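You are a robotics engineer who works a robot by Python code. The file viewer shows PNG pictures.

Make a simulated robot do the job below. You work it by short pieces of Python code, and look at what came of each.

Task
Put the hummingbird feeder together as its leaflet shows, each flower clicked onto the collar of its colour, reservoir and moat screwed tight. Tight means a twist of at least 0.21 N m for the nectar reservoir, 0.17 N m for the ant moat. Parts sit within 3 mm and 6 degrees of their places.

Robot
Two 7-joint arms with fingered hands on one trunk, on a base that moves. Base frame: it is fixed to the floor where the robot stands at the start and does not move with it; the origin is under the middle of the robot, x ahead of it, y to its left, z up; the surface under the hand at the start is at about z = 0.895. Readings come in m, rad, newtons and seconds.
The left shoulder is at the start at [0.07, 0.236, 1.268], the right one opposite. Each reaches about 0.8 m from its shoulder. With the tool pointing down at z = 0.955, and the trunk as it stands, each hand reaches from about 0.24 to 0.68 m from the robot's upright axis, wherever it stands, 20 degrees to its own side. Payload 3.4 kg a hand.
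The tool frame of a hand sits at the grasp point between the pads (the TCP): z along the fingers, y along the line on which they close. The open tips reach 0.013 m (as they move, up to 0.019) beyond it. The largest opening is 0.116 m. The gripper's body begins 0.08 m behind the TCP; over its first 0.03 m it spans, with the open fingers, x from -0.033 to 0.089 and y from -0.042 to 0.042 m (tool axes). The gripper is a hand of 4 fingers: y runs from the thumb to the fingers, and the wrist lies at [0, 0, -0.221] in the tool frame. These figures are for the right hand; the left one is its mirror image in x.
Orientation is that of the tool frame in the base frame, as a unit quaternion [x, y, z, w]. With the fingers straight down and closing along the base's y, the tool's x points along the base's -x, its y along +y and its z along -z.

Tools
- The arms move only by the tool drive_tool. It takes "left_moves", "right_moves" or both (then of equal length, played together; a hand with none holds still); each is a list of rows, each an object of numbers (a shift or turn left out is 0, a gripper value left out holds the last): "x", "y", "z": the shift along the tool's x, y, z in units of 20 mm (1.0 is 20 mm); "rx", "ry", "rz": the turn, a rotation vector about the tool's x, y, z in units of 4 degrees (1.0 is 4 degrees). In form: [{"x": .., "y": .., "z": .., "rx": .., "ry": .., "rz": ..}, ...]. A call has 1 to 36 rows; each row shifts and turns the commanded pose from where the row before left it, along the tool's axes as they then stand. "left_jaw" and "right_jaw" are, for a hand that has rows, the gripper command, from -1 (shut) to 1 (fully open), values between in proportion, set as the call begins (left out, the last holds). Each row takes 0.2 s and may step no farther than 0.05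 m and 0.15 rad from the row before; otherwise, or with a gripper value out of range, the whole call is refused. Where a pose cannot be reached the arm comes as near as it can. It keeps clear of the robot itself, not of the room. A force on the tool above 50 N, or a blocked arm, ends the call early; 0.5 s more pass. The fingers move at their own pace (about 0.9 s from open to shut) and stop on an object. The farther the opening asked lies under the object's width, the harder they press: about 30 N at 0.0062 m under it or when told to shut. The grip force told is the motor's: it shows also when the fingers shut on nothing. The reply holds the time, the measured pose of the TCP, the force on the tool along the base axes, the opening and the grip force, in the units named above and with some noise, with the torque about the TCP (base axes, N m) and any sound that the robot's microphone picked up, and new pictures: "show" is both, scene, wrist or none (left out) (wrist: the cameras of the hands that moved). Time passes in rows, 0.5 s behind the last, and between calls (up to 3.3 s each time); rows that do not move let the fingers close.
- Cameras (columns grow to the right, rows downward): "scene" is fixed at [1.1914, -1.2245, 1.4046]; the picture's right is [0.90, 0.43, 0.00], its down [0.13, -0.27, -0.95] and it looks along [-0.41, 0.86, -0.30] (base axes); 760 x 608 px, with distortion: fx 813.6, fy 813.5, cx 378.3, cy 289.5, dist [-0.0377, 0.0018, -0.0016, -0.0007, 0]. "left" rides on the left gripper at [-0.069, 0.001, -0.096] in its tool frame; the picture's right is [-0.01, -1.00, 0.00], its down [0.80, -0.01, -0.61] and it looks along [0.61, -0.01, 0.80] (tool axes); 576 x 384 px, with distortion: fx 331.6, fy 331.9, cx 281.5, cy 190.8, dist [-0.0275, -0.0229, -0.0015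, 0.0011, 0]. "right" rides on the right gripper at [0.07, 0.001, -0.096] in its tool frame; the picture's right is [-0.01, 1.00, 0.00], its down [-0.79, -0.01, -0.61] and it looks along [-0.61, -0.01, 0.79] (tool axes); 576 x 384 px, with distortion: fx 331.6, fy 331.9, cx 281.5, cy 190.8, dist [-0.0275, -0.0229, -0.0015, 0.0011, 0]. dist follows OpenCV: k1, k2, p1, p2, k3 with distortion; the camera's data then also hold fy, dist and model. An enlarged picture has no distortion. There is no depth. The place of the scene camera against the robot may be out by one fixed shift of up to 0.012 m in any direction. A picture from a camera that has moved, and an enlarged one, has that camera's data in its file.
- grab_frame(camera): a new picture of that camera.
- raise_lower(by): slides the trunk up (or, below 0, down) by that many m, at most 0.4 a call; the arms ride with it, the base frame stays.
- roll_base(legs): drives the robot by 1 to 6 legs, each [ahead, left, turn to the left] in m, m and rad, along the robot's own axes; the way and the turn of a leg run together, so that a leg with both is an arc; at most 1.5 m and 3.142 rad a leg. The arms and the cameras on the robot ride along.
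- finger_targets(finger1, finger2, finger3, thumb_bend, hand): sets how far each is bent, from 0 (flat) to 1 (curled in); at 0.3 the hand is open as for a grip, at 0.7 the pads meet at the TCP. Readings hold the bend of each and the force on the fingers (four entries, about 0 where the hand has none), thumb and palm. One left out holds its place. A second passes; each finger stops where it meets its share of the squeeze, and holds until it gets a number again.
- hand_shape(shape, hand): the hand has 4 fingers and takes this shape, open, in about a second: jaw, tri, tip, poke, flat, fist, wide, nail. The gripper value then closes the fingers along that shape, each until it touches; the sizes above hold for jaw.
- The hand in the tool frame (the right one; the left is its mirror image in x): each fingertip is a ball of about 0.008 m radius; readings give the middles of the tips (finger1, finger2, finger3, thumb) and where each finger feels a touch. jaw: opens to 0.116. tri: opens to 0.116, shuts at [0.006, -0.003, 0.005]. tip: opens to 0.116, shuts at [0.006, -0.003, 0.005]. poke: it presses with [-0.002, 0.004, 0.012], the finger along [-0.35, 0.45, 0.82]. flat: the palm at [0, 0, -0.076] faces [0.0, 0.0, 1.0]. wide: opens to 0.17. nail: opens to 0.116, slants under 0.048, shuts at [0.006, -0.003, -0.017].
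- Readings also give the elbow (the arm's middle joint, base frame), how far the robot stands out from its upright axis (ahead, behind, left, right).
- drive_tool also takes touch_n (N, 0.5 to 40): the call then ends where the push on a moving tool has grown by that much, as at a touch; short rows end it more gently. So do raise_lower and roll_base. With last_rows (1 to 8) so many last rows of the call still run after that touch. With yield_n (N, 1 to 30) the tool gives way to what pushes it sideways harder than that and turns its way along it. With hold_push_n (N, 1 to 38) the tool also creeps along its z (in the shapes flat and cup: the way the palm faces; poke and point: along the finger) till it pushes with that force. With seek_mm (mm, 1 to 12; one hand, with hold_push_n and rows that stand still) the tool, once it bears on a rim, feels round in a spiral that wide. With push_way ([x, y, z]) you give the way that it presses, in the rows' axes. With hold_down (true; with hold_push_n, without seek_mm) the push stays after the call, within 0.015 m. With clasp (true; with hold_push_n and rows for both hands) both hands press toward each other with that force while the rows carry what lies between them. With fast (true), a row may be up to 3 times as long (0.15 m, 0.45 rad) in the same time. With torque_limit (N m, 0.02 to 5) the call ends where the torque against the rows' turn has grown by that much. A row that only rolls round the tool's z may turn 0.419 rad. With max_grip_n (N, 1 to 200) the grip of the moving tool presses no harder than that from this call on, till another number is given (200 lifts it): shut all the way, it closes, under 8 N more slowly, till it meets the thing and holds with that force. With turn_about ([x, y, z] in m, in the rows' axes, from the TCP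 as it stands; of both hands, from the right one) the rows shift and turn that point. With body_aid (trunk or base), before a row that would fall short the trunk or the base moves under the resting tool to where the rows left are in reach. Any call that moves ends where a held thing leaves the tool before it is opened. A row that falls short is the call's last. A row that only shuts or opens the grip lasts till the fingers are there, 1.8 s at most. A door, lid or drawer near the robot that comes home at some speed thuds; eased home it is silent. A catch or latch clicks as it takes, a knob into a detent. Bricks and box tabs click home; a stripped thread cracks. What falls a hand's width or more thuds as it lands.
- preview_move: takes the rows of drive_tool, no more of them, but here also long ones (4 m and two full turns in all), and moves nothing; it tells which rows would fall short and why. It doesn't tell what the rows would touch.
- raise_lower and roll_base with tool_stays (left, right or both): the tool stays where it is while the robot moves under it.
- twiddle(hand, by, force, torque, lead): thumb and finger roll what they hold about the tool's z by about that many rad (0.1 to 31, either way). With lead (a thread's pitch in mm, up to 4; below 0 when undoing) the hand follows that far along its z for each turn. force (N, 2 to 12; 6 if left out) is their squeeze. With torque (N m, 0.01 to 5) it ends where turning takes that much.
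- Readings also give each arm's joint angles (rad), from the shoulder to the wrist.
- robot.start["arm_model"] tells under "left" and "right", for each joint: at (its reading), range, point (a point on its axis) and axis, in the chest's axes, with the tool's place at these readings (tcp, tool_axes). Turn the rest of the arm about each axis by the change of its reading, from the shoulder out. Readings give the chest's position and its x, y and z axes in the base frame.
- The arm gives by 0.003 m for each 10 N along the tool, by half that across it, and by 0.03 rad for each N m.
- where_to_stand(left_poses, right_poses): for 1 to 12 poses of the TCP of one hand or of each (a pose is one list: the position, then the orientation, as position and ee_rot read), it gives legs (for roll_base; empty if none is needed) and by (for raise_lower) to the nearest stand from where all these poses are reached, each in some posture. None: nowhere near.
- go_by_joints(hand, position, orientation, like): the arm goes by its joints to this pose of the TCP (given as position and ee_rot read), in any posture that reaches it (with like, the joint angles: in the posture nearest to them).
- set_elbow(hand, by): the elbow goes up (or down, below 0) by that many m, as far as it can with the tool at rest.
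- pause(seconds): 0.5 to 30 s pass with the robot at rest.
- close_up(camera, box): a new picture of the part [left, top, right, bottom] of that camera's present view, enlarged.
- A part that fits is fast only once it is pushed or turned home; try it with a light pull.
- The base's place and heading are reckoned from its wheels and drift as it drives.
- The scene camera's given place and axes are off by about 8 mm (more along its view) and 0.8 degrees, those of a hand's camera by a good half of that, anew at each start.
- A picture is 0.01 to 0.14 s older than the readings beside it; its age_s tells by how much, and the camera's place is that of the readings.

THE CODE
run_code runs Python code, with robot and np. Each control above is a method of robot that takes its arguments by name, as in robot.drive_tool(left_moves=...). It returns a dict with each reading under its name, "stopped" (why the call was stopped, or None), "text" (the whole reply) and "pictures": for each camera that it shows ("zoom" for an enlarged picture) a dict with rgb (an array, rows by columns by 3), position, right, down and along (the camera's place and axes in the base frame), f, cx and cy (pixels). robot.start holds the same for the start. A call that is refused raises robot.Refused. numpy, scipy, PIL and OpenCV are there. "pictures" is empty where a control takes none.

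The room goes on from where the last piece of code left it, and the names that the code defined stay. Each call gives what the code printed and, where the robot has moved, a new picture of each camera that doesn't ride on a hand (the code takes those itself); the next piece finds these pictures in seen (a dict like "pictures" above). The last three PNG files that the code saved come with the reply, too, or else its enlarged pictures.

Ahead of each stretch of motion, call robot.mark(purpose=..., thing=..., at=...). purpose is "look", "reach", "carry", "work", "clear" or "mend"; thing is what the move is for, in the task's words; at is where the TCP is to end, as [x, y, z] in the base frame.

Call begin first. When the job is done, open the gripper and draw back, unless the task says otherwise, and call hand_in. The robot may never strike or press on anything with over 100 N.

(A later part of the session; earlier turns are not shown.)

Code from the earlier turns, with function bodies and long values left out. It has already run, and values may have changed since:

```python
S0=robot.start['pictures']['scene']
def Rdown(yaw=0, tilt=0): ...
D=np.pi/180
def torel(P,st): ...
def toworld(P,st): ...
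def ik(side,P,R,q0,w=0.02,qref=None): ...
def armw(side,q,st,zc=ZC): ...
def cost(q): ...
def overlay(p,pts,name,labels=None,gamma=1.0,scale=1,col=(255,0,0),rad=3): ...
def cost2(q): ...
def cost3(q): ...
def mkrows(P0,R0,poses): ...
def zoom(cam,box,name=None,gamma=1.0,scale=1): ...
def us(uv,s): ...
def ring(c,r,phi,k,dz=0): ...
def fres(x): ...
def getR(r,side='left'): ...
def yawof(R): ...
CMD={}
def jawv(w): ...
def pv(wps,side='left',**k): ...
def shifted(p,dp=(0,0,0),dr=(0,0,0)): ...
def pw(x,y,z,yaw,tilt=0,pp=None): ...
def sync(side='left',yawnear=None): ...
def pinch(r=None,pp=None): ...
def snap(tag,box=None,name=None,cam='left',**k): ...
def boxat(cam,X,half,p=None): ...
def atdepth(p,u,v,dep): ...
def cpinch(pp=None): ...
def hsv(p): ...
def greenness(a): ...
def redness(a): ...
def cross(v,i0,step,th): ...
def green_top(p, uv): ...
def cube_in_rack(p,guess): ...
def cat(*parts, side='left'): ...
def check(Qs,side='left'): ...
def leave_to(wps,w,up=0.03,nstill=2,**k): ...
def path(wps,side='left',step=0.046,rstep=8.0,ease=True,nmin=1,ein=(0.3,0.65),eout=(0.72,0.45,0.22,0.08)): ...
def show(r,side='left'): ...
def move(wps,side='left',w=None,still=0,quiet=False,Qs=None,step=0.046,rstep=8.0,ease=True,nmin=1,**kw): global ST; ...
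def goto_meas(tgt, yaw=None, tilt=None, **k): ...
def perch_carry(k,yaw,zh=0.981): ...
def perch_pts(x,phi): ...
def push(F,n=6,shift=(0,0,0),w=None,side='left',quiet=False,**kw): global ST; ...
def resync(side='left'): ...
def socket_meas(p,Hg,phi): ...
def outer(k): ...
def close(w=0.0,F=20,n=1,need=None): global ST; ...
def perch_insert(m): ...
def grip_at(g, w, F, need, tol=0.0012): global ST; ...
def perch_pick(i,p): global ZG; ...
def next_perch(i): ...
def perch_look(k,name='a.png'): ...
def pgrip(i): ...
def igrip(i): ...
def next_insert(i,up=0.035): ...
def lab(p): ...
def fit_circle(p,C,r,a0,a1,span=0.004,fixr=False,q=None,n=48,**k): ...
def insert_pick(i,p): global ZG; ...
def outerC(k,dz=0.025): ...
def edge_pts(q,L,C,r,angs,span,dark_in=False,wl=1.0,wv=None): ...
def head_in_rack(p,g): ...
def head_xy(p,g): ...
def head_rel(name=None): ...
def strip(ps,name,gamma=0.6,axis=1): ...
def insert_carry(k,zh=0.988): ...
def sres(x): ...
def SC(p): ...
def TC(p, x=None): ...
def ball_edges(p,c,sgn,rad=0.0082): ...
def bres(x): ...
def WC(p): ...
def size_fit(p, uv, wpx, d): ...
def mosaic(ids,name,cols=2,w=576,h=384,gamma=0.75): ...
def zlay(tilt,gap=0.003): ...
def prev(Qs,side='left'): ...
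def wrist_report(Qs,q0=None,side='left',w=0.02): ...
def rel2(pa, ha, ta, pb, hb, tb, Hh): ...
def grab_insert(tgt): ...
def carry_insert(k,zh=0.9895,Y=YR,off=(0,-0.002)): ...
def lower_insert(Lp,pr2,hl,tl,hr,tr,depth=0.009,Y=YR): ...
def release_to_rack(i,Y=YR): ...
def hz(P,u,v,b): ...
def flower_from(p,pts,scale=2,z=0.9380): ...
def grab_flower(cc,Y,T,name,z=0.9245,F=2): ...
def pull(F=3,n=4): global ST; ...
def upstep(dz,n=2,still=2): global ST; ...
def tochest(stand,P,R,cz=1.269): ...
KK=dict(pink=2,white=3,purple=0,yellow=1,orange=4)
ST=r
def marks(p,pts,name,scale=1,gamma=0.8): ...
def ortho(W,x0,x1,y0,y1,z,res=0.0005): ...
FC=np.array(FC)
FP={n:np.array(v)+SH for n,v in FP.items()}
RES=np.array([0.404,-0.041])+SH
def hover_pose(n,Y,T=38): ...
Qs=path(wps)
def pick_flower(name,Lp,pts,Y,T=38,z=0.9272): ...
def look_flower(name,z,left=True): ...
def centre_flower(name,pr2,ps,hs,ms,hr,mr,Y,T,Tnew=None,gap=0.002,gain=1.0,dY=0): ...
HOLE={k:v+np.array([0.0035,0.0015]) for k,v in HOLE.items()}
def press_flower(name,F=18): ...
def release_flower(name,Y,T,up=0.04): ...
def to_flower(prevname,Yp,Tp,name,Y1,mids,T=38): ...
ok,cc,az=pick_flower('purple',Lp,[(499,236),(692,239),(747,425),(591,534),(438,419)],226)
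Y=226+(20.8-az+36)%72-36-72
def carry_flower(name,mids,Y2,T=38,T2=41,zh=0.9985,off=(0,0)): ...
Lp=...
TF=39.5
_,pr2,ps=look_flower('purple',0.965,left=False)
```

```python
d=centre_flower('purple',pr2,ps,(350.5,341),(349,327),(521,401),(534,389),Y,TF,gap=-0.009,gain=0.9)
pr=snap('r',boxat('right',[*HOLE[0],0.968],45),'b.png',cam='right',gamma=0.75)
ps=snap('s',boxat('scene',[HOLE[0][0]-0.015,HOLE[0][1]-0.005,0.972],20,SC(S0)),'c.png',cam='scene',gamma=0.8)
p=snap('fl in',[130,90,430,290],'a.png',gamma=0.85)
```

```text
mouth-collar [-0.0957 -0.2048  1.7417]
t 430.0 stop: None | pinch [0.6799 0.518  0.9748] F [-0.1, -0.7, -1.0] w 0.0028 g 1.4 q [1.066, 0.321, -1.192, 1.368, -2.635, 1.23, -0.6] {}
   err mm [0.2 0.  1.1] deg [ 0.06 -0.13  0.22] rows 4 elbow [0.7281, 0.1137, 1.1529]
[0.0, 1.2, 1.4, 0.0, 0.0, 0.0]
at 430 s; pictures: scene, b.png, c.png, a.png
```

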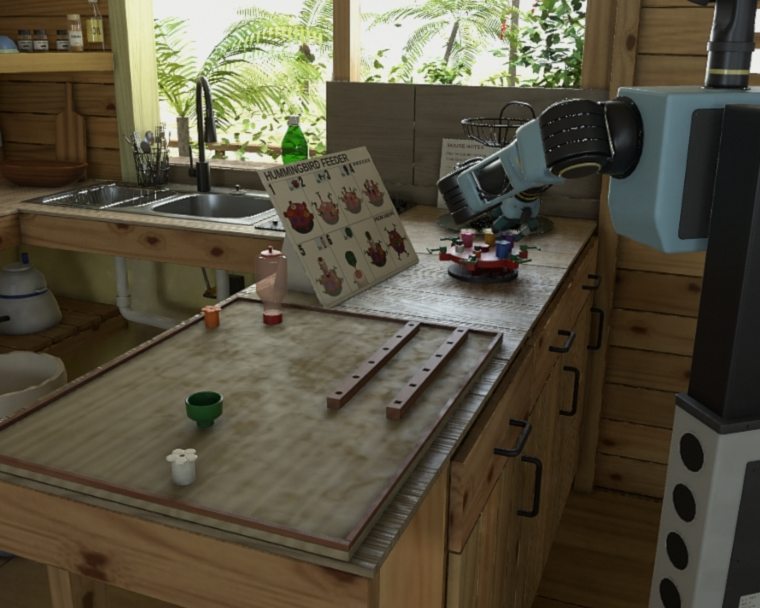

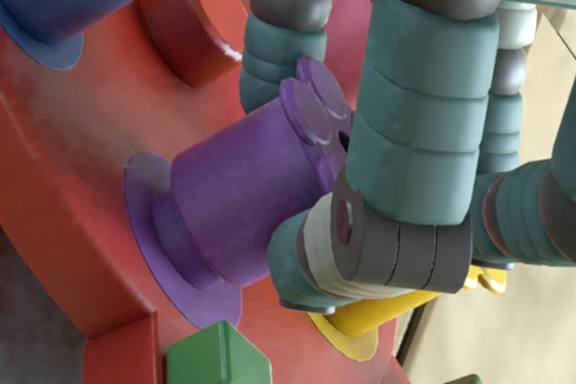

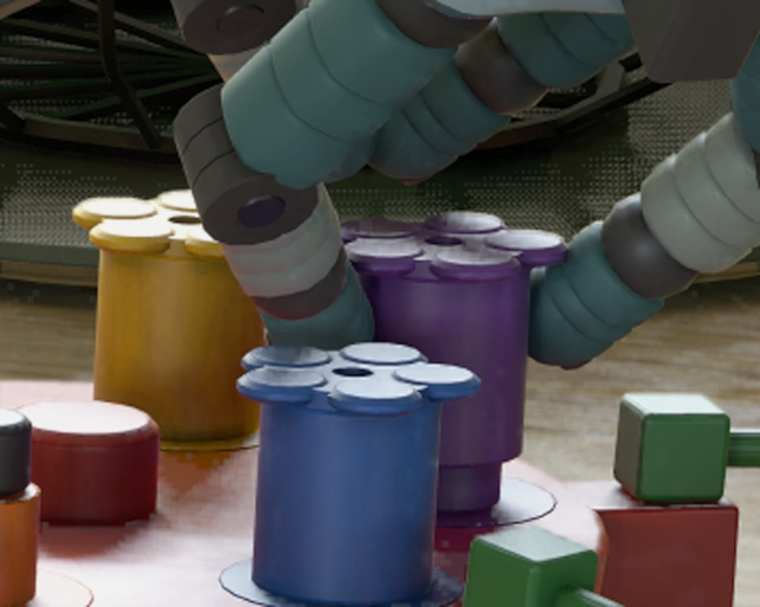

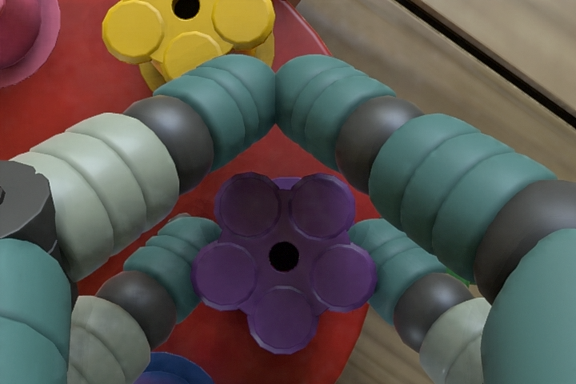

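```python
ok=press_flower('purple'); print(ok, ST['left_finger forces'])
```

```text
t 430.7 stop: None | pinch [0.6799 0.518  0.9747] F [-0.3, 0.0, 0.3] w 0.0036 g 22.0 q [1.066, 0.321, -1.192, 1.37, -2.635, 1.23, -0.6] {'left_mean force': [-0.05, 0.36, -0.18]}
   tips [[-0.0187, 0.0068, 0.0044], [0.0196, 0.0187, 0.0041], [0.0192, -0.0169, 0.0048], [-0.019, -0.0019, 0.0041]] [0.0, 19.0, 19.2, 0.0, 0.0, 0.1]
t 432.2 stop: None | pinch [0.68   0.5189 0.9645] F [-2.4, 1.2, 18.4] w 0.0039 g 21.7 q [1.054, 0.311, -1.203, 1.337, -2.648, 1.197, -0.597] {'left_mean force': [-1.23, 1.57, 10.52], 'heard': 'snap'}
   moved mm [  0.1   0.9 -10.1]
dz 8.9 z 0.9647 F [-0.1, 3.5, 2.6] [-0.77, 3.04, 3.64] None None
dz 2.1 z 0.9651 F [-0.1, 2.7, -2.3] [0.15, 2.62, -1.22] None None
True [0.1, 19.4, 21.6, 0.0, 0.0, 0.0]
at 434 s; pictures: scene, b.png, c.png
```

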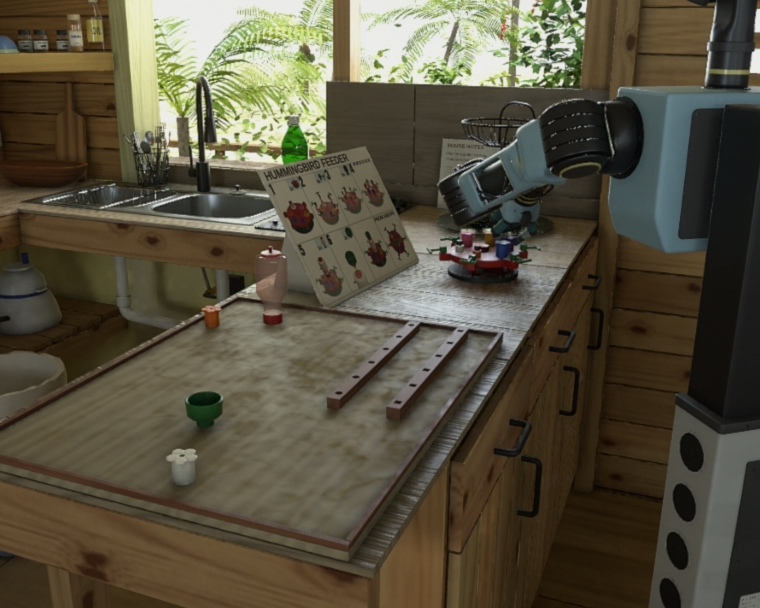

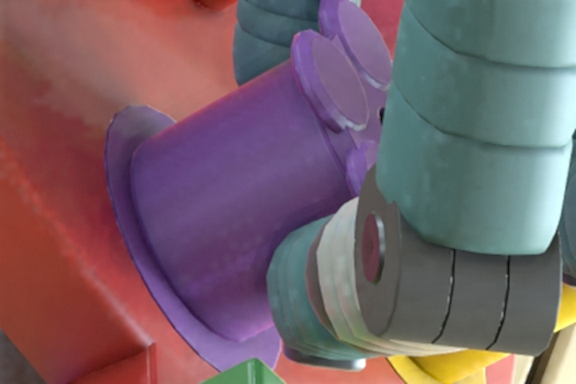

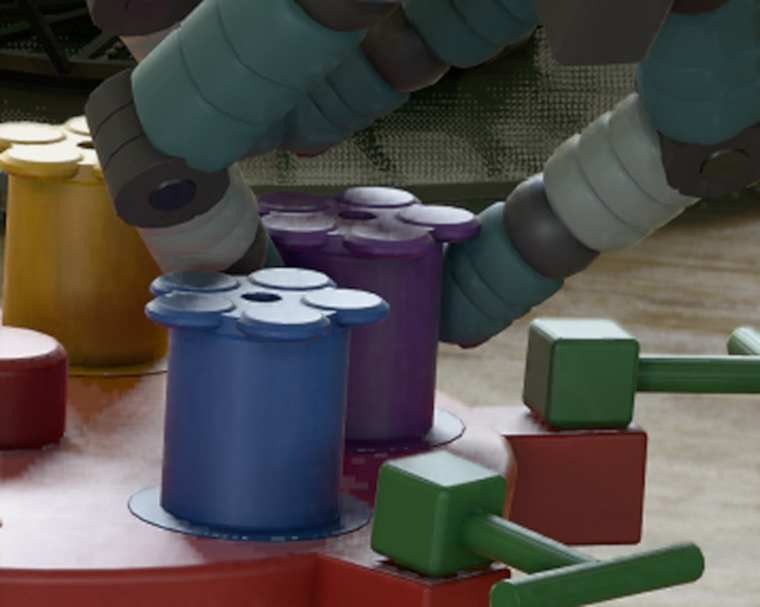

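```python
def hand_clear(Qs,C,rad,ztop,w=0.049):
    # least distance of a coarse hand model from an upright cylinder
    pts=[]
    for x in (-0.019,0.019):
        for s in (-1,1):
            a=np.array([x,s*(w/2+0.008),0.005]); b=np.array([x,s*(0.044+w*0.2),-0.033]); c_=np.array([x,s*0.030,-0.08])
            pts+=[(a+(b-a)*t,0.009+0.004*t) for t in (0,0.5,1)]+[(b+(c_-b)*t,0.013) for t in (0.5,1)]
    pts+=[(np.array([0,0,z]),0.048) for z in (-0.1,-0.14,-0.18)]+[(np.array([0,0,-0.22]),0.06),(np.array([-0.072,0,-0.105]),0.025),(np.array([0.042,0,-0.11]),0.02)]
    m=[]
    for q in Qs:
        R=Rdown(q[3],q[4]); dd=[]
        for p_,r_ in pts:
            X=q[:3]+R.apply(p_); dh=max(0,np.linalg.norm(X[:2]-C)-rad); dz=max(0,X[2]-ztop); dd.append(np.hypot(dh,dz)-r_)
        m.append(min(dd))
    return np.array(m)
release_flower('purple',Y,TF,0.04)
snap('r',boxat('right',[FC[0],FC[1],0.955],75),'b.png',cam='right',gamma=0.8)
wps=[pw(*m,38) for m in [(0.66,0.40,1.025,135),(0.58,0.05,1.015,160),(0.50,-0.17,1.0,164),(0.39,-0.165,0.985,155)]]+[hover_pose('orange',152)]
Qs=path(wps); cl=hand_clear(Qs,RES,0.029,1.05); print(len(Qs),(cl*1000).round()); check(Qs); assert cl.min()>0.008
robot.mark(purpose='reach',thing='orange flower',at=[float(v) for v in Qs[-1][:3]])
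r=move(None,Qs=Qs,still=2,w=0.047)
Lp=snap('fl hover',[190,140,370,260],'a.png',scale=2)
p=snap('l',None,'c.png')
```

```text
t 436.3 stop: None | pinch [0.6911 0.5029 1.0034] F [-0.5, 0.3, -0.3] w 0.0438 g 0.1 q [1.089, 0.372, -1.178, 1.508, -2.608, 1.33, -0.572] {}
   err mm [-0.1 -1.2 -1.7] deg [ 0.19 -0.2   0.28] rows 6 elbow [0.7167, 0.1039, 1.1526]
24 [493. 469. 427. 384. 343. 304. 265. 226. 189. 156. 128. 101.  83.  82.  85.  86.  82.  58.  39.  29.  20.  10.   7.   6.]
Traceback (most recent call last):
  File "code167", line 19, in <module>
    Qs=path(wps); cl=hand_clear(Qs,RES,0.029,1.05); print(len(Qs),(cl*1000).round()); check(Qs); assert cl.min()>0.008
                                                                                                        ^^^^^^^^^^^^^^
AssertionError
at 436 s; pictures: scene, b.png
```

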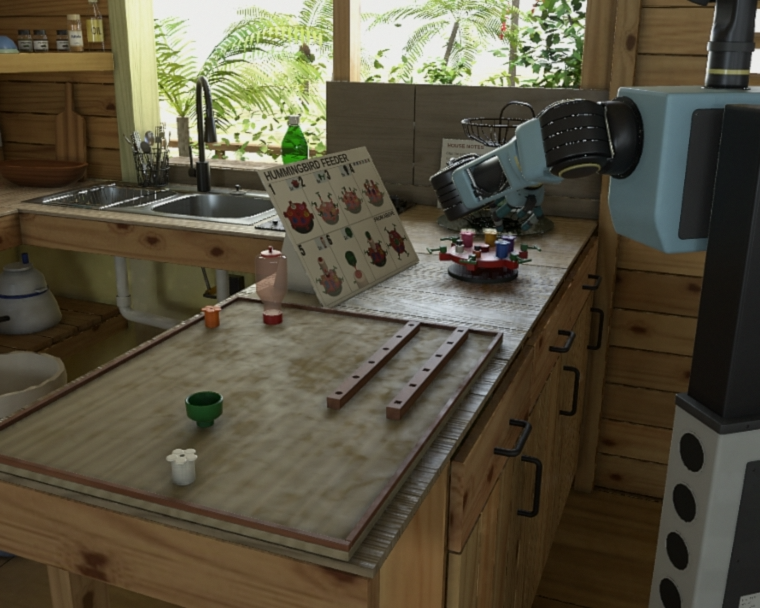

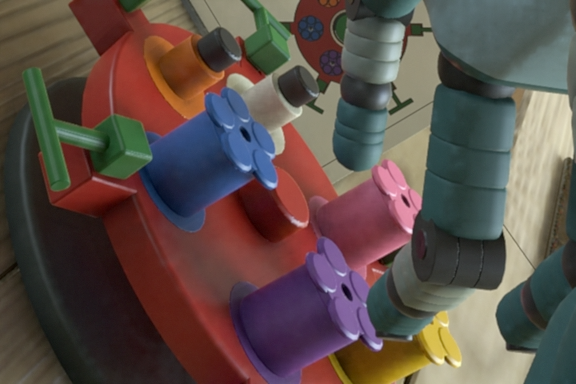

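```python
for Yy in [110,120,130,140,150,160,170]:
    Qs=[pw(*FP['orange'],z,Yy,38) for z in (0.927,0.966)]
    wps=[pw(*m,38) for m in [(0.66,0.40,1.025,135),(0.58,0.05,1.015,155),(0.50,-0.18,1.0,(155+Yy)/2),(0.39,-0.18,0.985,Yy)]]+[Qs[1],Qs[0]]
    print(Yy,(hand_clear(np.array(Qs),RES,0.029,1.05,0.046)*1000).round(),prev(path(wps)).split('\n')[0][:100])
```

```text
110 [16. 16.] left hand would fall short: row 21, 22, 23, 24, 26 (row 21: joint 5 at its end (1 is at the shoulder
120 [15. 15.] left hand would fall short: row 22, 23, 24, 25 (row 22: joint 1, 5 at its end (1 is at the shoulder)
130 [16. 16.] every row is in reach
140 [12. 12.] every row is in reach
150 [10. 10.] every row is in reach
160 [12. 12.] every row is in reach
170 [3. 8.] every row is in reach
at 436 s; pictures: scene
```

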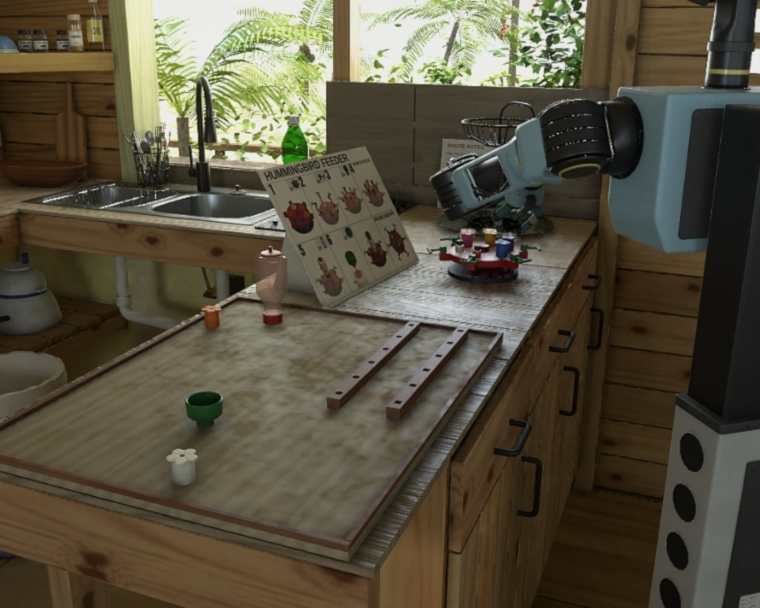

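```python
hv=FP['orange']+0.013*np.array([np.cos(255*D),np.sin(255*D)])
wps=[pw(*m,38) for m in [(0.66,0.40,1.025,135),(0.58,0.05,1.015,160),(0.50,-0.18,1.0,164),(0.385,-0.18,0.985,158)]]+[pw(*hv,0.966,157,38)]
Qs=path(wps); cl=hand_clear(Qs,RES,0.029,1.05); print(len(Qs),(cl*1000).round()); check(Qs); assert cl.min()>0.015
robot.mark(purpose='reach',thing='orange flower',at=[float(v) for v in Qs[-1][:3]])
r=move(None,Qs=Qs,still=2,w=0.047)
Lp=snap('fl hover',[220,150,400,270],'a.png',scale=2)
p=snap('l',None,'c.png')
ps=snap('s',boxat('scene',[0.36,-0.07,0.98],70,SC(S0)),'b.png',cam='scene',gamma=0.8)
```

```text
25 [493. 470. 429. 387. 347. 309. 270. 232. 196. 163. 134. 107.  87.  81.  88.  88.  95.  80.  59.  50.  44.  30.  23.  21.  20.]
t 442.5 stop: None | pinch [ 0.313  -0.1131  0.9629] F [-0.2, 0.1, 0.3] w 0.0464 g 0.0 q [-0.853, 2.056, -0.494, 1.014, -2.468, -0.452, 0.283] {'left_mean force': [-0.03, -0.13, -0.25]}
   err mm [-0.5  0.9 -3.1] deg [ 0.02 -0.25  0.15] rows 27 elbow [0.6789, -0.1138, 1.3281]
at 443 s; pictures: scene, a.png, c.png, b.png
```

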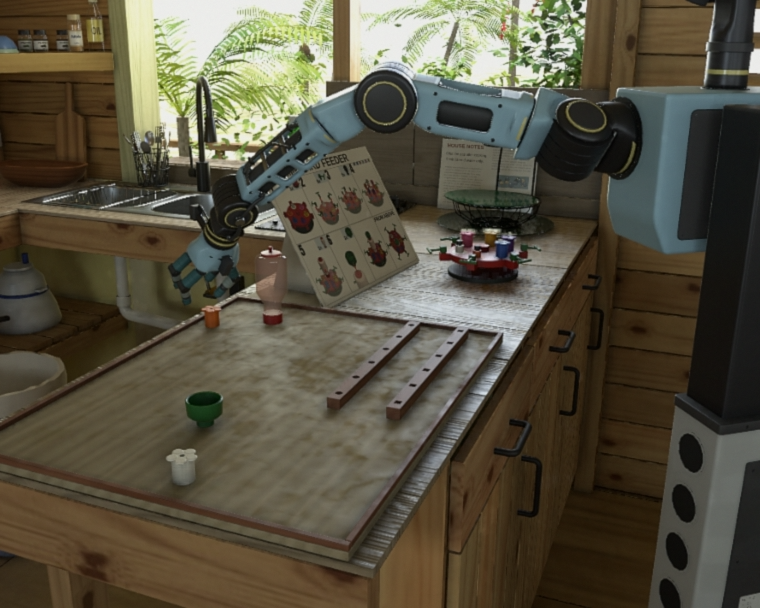

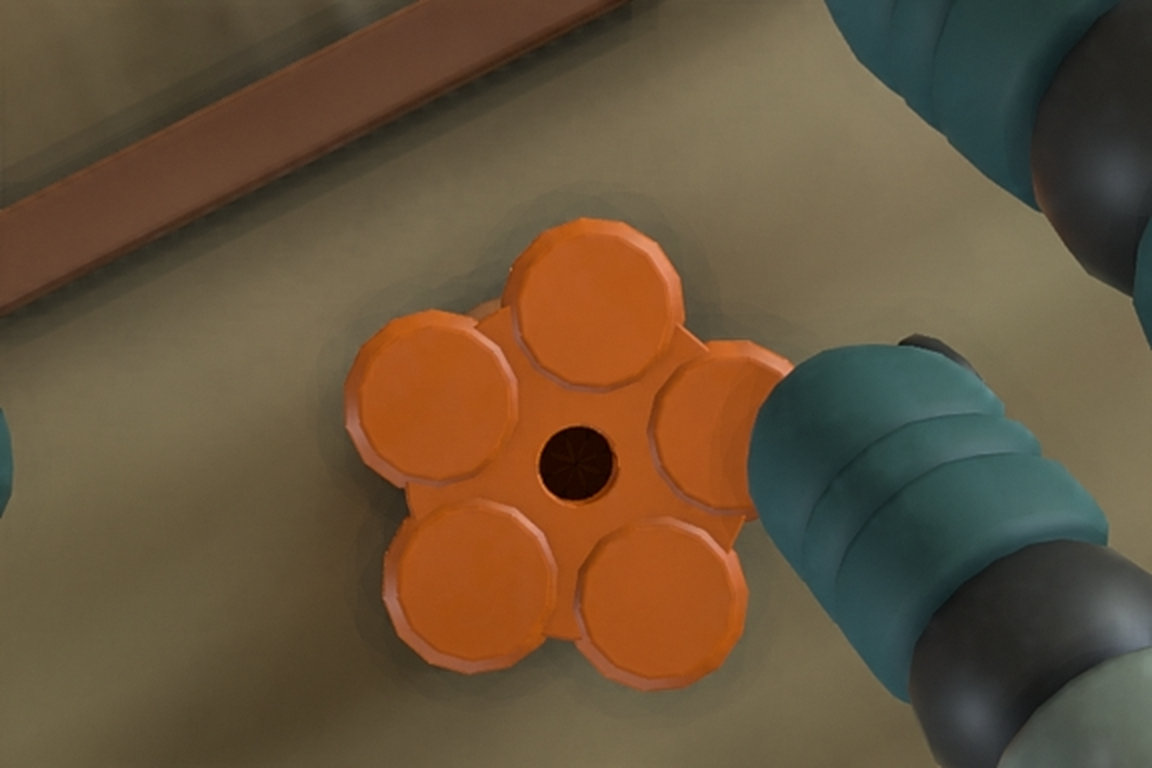

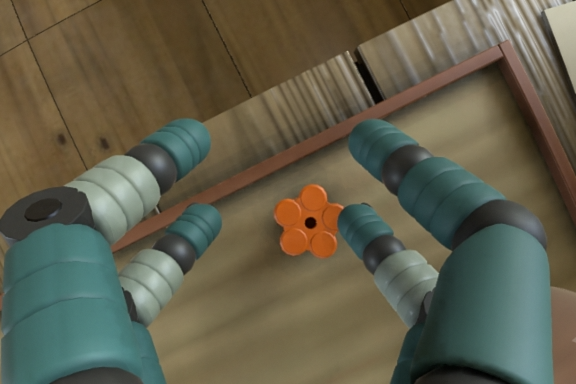

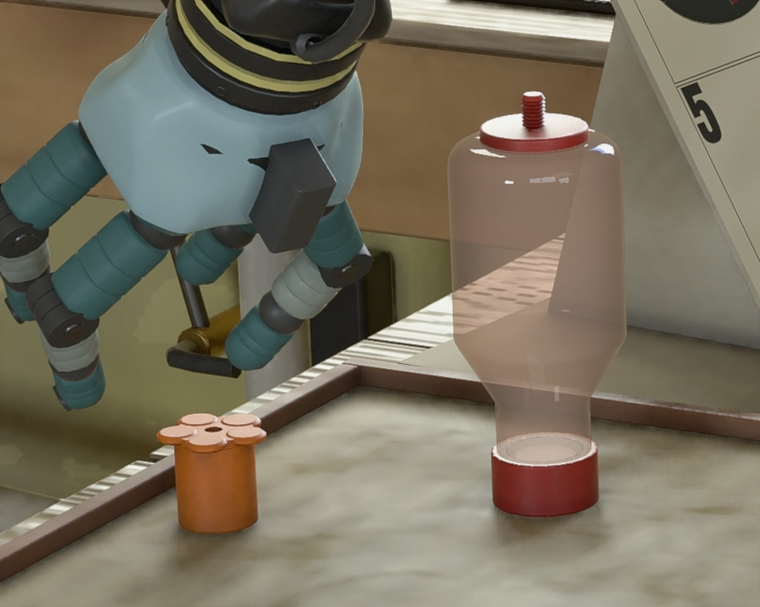

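```python
def pick_flower(name,Lp,pts,Y,T=38,z=0.9272):
    cc,az=flower_from(Lp,pts,z=0.940)
    c0=cpinch(); c=np.array([cc[0],cc[1],z])+np.array([0.4,0.4,0.7])*(c0-pinch())
    Qs=path([pw(c[0],c[1],c[2]+0.025,Y,T),pw(*c,Y,T)],step=0.009,ease=False); check(Qs)
    robot.mark(purpose='reach',thing=name+' flower',at=[float(v) for v in Qs[-1][:3]])
    r=move(None,Qs=Qs,still=1)
    print('off centre mm',(pinch()-cc)[:2]*1000)
    r=close(0.0,1.5,n=1,need=0.3)
    ff=r['left_finger forces']; gap=r['left_fingertips'][1][1]-r['left_fingertips'][2][1]; print(gap)
    return (min(ff[1],ff[2])>0.5 and 0.035<gap<0.046),cc,az
ok,cc,az=pick_flower('orange',Lp,[(594,305),(735,427),(662,603),(470,586),(432,398)],157); print(ok)
p=snap('fl grip',[190,170,370,290],'d.png')
Y=157+(20.8-az+36)%72-36-72; print(Y)
c=cpinch(); Ct=HOLE[4]+np.array([-0.001,-0.001]); u=np.array([np.cos(Y*D),np.sin(Y*D)])
for mids in [[(0.385,-0.18,0.975,158),(0.50,-0.18,0.99,164),(0.58,0.05,1.0,150),(0.625,0.28,1.018,112)],[(0.385,-0.18,0.975,158),(0.50,-0.18,0.99,175),(0.58,0.05,1.0,165),(0.625,0.28,1.018,120)]]:
    wps=[pw(c[0],c[1]-0.002,c[2]+0.018,157,38)]+[pw(*m,38) for m in mids]+[pw(*(Ct-0.025*u),1.016,Y,40),pw(*Ct,0.9985,Y,40)]
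    Qs=path(wps,step=0.036,rstep=6); print(len(Qs),(hand_clear(Qs,RES,0.029,1.05,0.027)*1000).round().min(),prev(Qs).split('\n')[0][:200])
```

```text
flower [ 0.3208 -0.1002  0.94  ] az 8.2 r 0.01216
t 444.3 stop: None | pinch [ 0.3202 -0.1013  0.9279] F [1.0, 0.0, -0.1] w 0.0464 g 0.1 q [-0.963, 2.009, -0.346, 1.03, -2.452, -0.37, 0.216] {}
   err mm [-0.8 -0.8 -1.5] deg [ 0.02 -0.25  0.15] rows 7 elbow [0.6748, -0.1166, 1.3098]
off centre mm [-0.5658 -1.1105]
t 446.8 stop: None | pinch [ 0.3204 -0.1014  0.9279] F [0.0, -0.3, -1.0] w 0.0032 g 1.5 q [-0.965, 2.009, -0.346, 1.03, -2.452, -0.372, 0.216] {'left_mean force': [-0.07, -0.07, -0.1]}
   tips [[-0.0193, 0.008, 0.0038], [0.0191, 0.0201, 0.0049], [0.0189, -0.0195, 0.0048], [-0.0191, -0.0046, 0.0057]] [0.0, 1.6, 1.7, 0.0, 0.0, 0.1]
0.039599999999999996
True
97.63963006356124
29 10.0 every row is in reach
31 10.0 every row is in reach
at 447 s; pictures: scene, d.png
```

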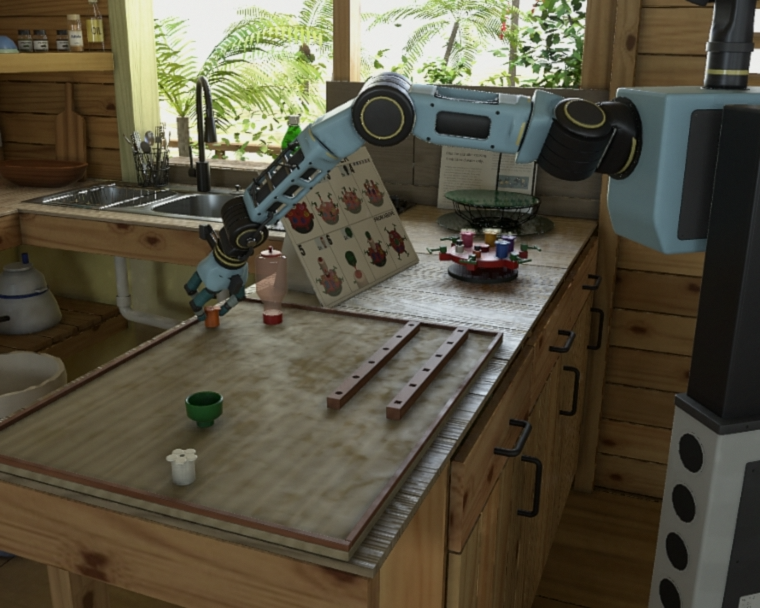

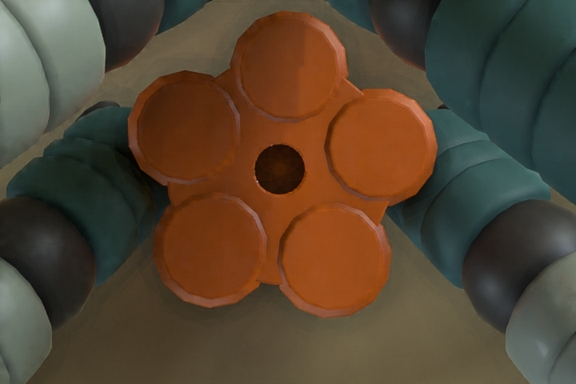

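```python
mids=[(0.37,-0.185,0.972,158),(0.50,-0.185,0.99,164),(0.58,0.05,1.0,150),(0.625,0.28,1.018,112)]
wps=[pw(c[0]-0.001,c[1]-0.006,c[2]+0.014,157,38)]+[pw(*m,38) for m in mids]+[pw(*(Ct-0.025*u),1.016,Y,40),pw(*Ct,1.0,Y,40)]
Qs=path(wps,step=0.036,rstep=6); print(len(Qs),(hand_clear(Qs,RES,0.029,1.05,0.027)*1000).round()[:10]); check(Qs)
robot.mark(purpose='carry',thing='orange flower',at=[float(v) for v in Qs[-1][:3]])
r=move(None,Qs=Qs,still=3); print(r['left_finger forces']); TF=40
Lp,pr2,ps=look_flower('orange',0.972)
```

```text
29 [ 13.  23.  44.  61.  59.  65.  80. 102. 101.  92.]
t 454.1 stop: None | pinch [0.6338 0.4298 0.9982] F [0.4, -0.2, -0.6] w 0.0031 g 1.6 q [1.152, 0.831, -1.278, 1.649, -2.005, 0.883, -1.332] {'left_mean force': [0.0, 0.1, -0.03]}
   err mm [-2.  -1.1 -1.7] deg [0.09 0.16 0.01] rows 32 elbow [0.6681, -0.0051, 1.1955]
[0.0, 1.4, 1.4, 0.0, 0.0, 0.0]
at 454 s; pictures: scene, a.png, b.png, c.png
```

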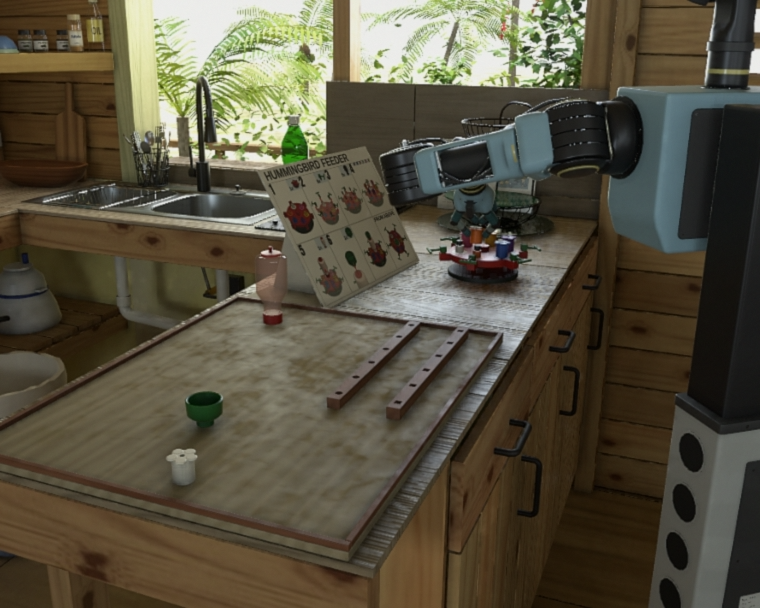

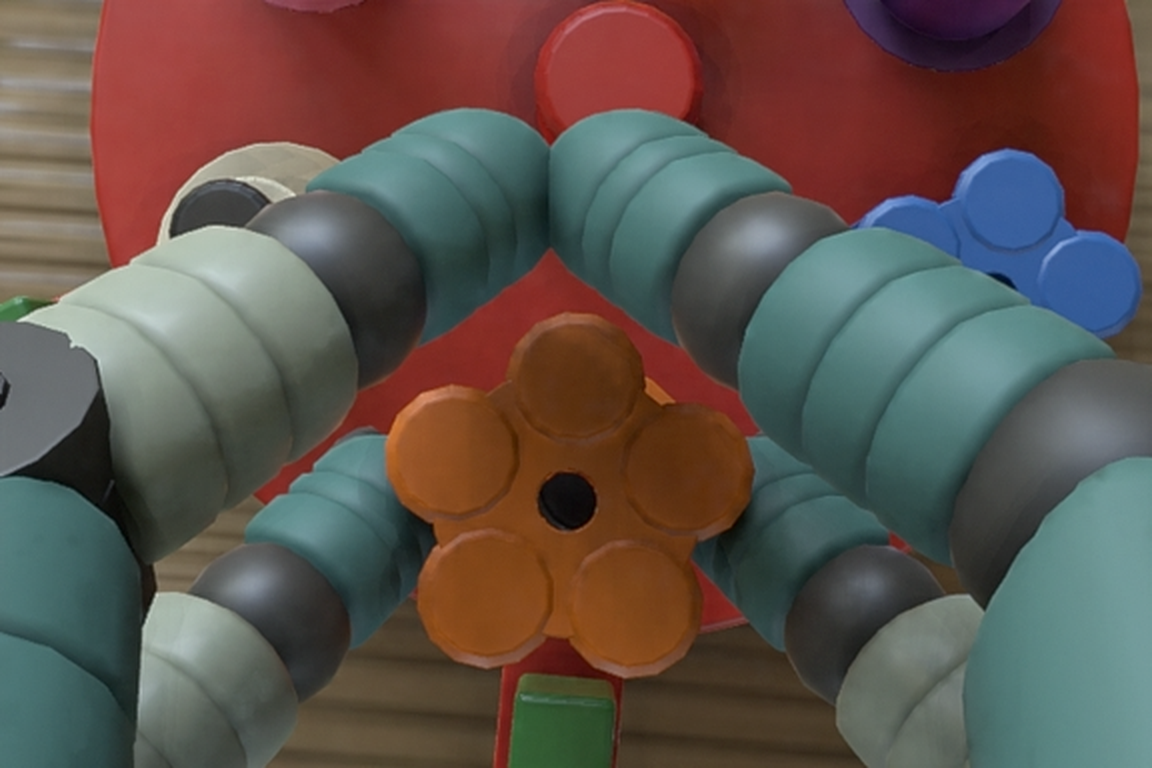

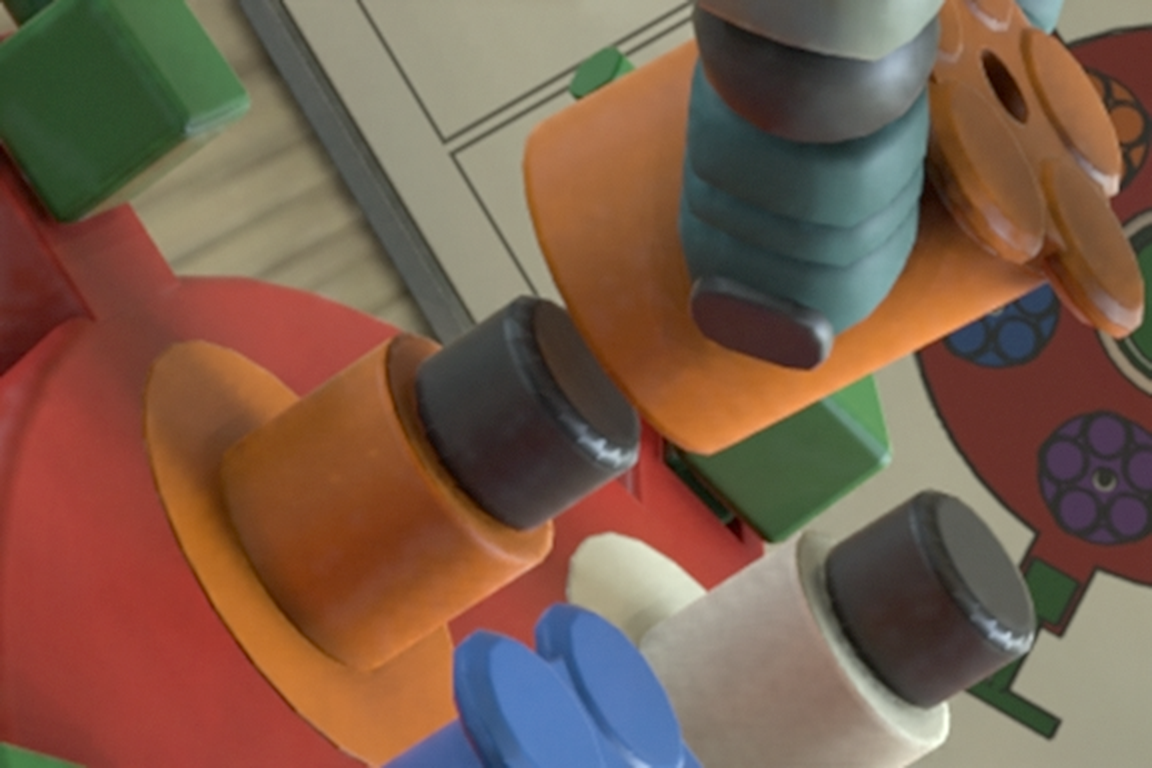

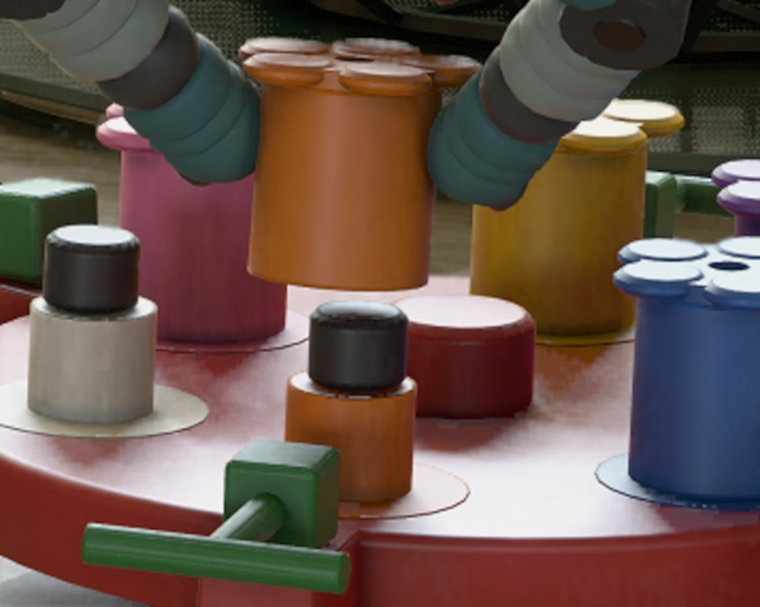

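```python
d=centre_flower('orange',pr2,ps,(352,383),(338,274),(469,449),(615.5,296.5),Y,40,44.5); TF=44.5
_,pr2,ps=look_flower('orange',0.965,left=False)
```

```text
mouth-collar [-1.4633 -3.1545 16.3933]
t 455.7 stop: None | pinch [0.6352 0.4319 0.985 ] F [-0.3, 0.5, 0.0] w 0.0031 g 1.0 q [1.086, 0.859, -1.278, 1.674, -2.073, 0.759, -1.304] {}
   err mm [-1.3  0.2  0.3] deg [-0.02 -0.06  0.22] rows 7 elbow [0.668, -0.0183, 1.1865]
[0.0, 1.4, 1.5, 0.1, 0.0, 0.1]
at 456 s; pictures: scene, b.png, c.png
```

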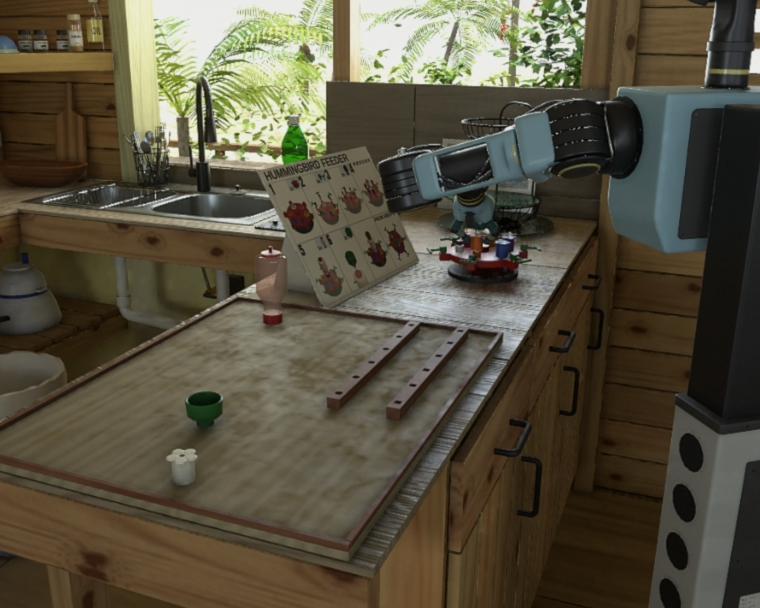

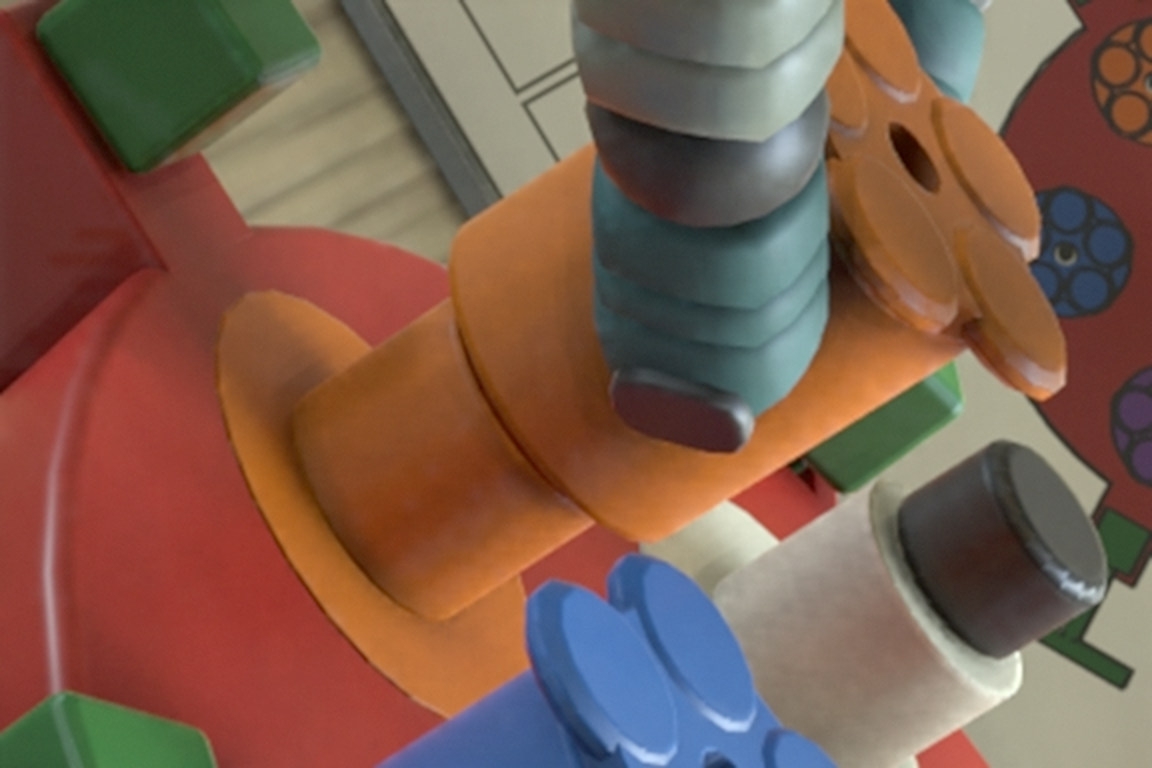

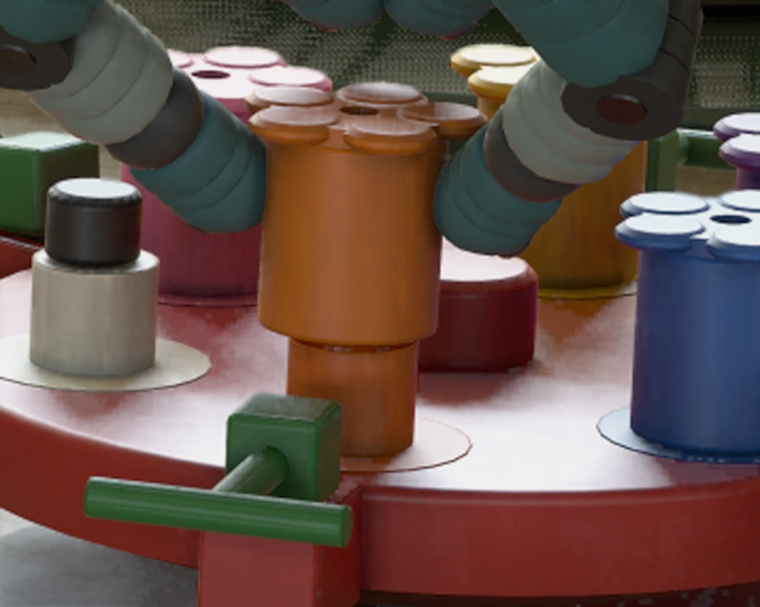

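```python
d=centre_flower('orange',pr2,ps,(354,337),(347.5,324),(541,398),(547,390),Y,TF,gap=-0.009,gain=0.9)
pr=snap('r',boxat('right',[*HOLE[4],0.963],34),'b.png',cam='right',gamma=0.75)
ps=snap('s',boxat('scene',[HOLE[4][0],HOLE[4][1]-0.005,0.965],20,SC(S0)),'c.png',cam='scene',gamma=0.8)
```

```text
mouth-collar [-0.7683 -0.1808  1.2134]
t 456.7 stop: None | pinch [0.6348 0.4328 0.9749] F [-0.4, 0.4, -0.7] w 0.0031 g 1.3 q [1.07, 0.852, -1.283, 1.658, -2.086, 0.738, -1.307] {}
   err mm [-1.8  0.8  0.3] deg [-0.09 -0.14  0.19] rows 4 elbow [0.6735, -0.0186, 1.1826]
[0.1, 1.5, 1.5, 0.0, 0.1, 0.0]
at 457 s; pictures: scene, b.png, c.png
```

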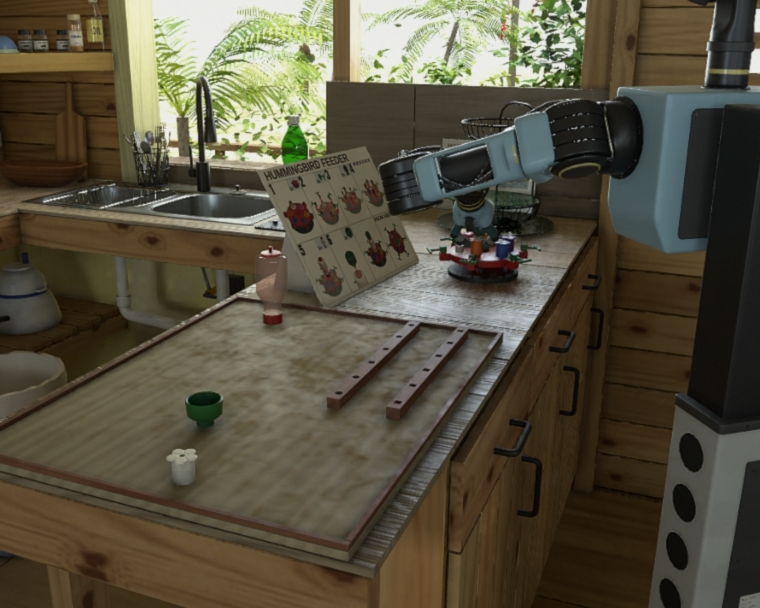

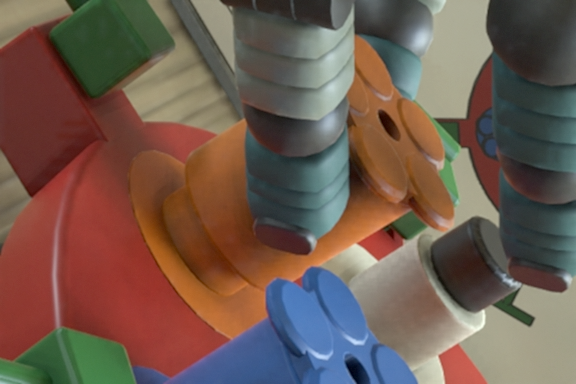

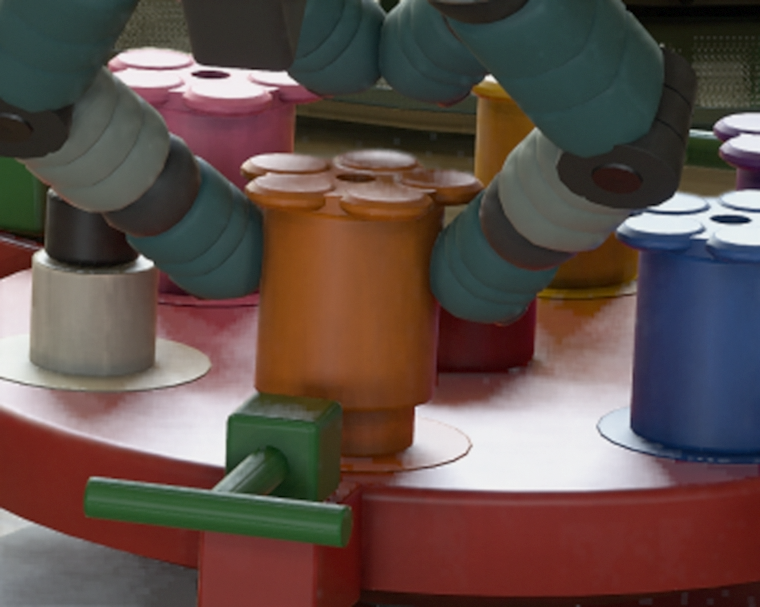

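```python
ok=press_flower('orange'); print(ok, ST['left_finger forces'])
```

```text
t 457.7 stop: None | pinch [0.6351 0.4331 0.975 ] F [0.3, 0.3, 0.0] w 0.003 g 21.8 q [1.07, 0.852, -1.285, 1.658, -2.087, 0.74, -1.306] {'left_mean force': [0.05, 0.12, -0.04]}
   tips [[-0.0194, 0.0081, 0.0044], [0.0195, 0.0178, 0.0031], [0.019, -0.0167, 0.0042], [-0.0189, -0.0017, 0.0037]] [0.1, 19.2, 19.2, 0.0, 0.1, 0.0]
t 459.4 stop: None | pinch [0.6356 0.433  0.9649] F [-1.0, 0.1, 17.4] w 0.0032 g 22.4 q [1.051, 0.84, -1.29, 1.634, -2.101, 0.712, -1.312] {'left_mean force': [-0.62, 0.52, 11.06], 'heard': 'snap'}
   moved mm [  0.6  -0.2 -10.1]
dz 8.4 z 0.9662 F [-0.4, 0.2, 3.4] [-0.48, -1.13, 3.35] None None
dz 2.4 z 0.9665 F [0.6, -0.4, -1.4] [0.5, -0.5, 0.47] None None
dz 0.8 z 0.9662 F [-0.3, -0.4, -3.5] [0.01, -1.45, -3.61] None None
True [0.0, 21.4, 21.1, 0.0, 0.0, 0.0]
at 462 s; pictures: scene, b.png, c.png
```

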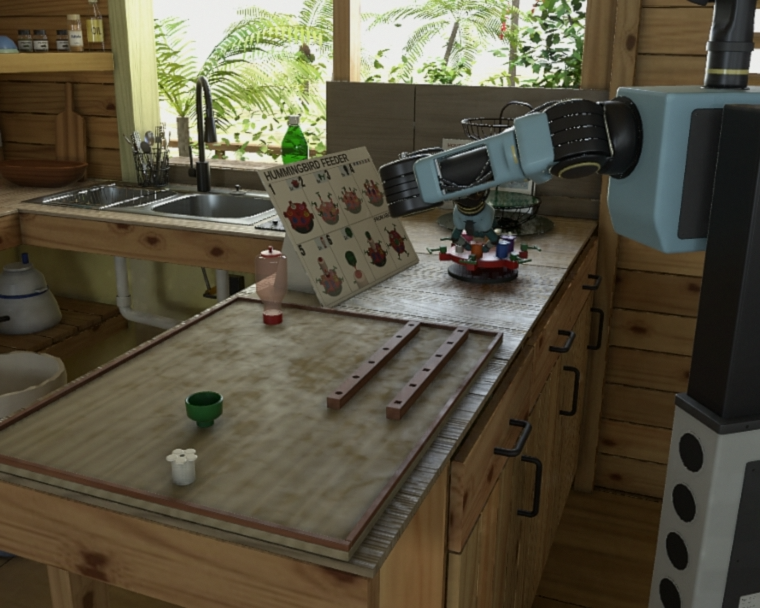

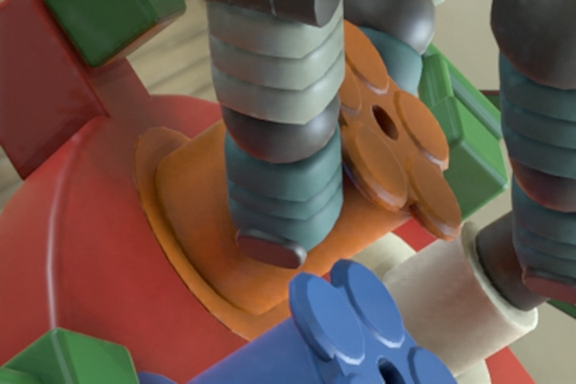

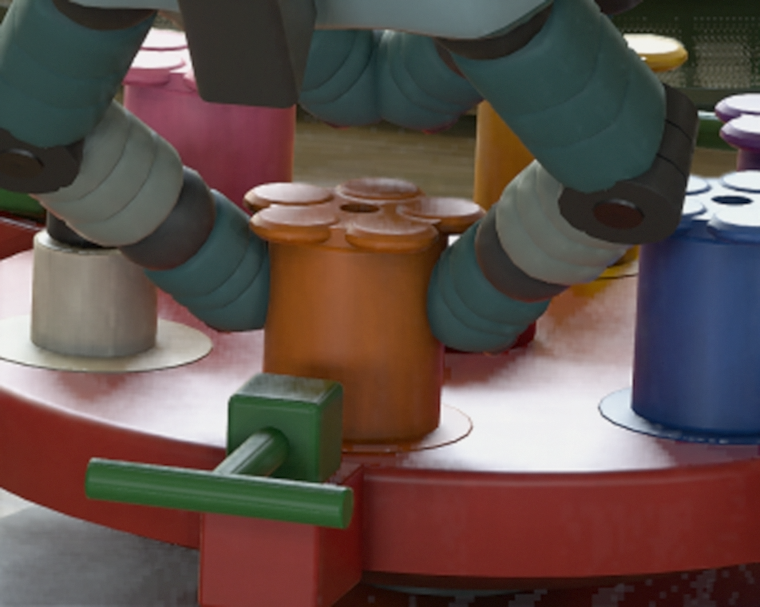

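```python
Lp=to_flower('orange',Y,TF,'white',248,[(0.625,0.30,1.02,115),(0.57,0.02,1.015,172),(0.58,-0.33,1.0,228)])
```

```text
t 464.2 stop: None | pinch [0.6385 0.4143 1.0036] F [-0.6, -0.5, 0.0] w 0.0445 g 0.0 q [1.093, 0.929, -1.251, 1.768, -2.058, 0.798, -1.285] {}
   err mm [-0.5  0.2 -2.6] deg [-0.04 -0.18  0.08] rows 6 elbow [0.6683, -0.0357, 1.1923]
26
t 470.6 stop: None | pinch [ 0.6173 -0.5472  0.9629] F [-0.4, -0.7, -0.3] w 0.0496 g 0.1 q [1.138, 2.318, -2.1, 1.285, -1.784, 0.532, -0.211] {'left_mean force': [0.29, -0.06, -0.11]}
   err mm [-1.6 -3.2 -3.1] deg [ 0.34 -0.02  0.08] rows 28 elbow [0.87, -0.2905, 1.3279]
at 471 s; pictures: scene, b.png, a.png
```

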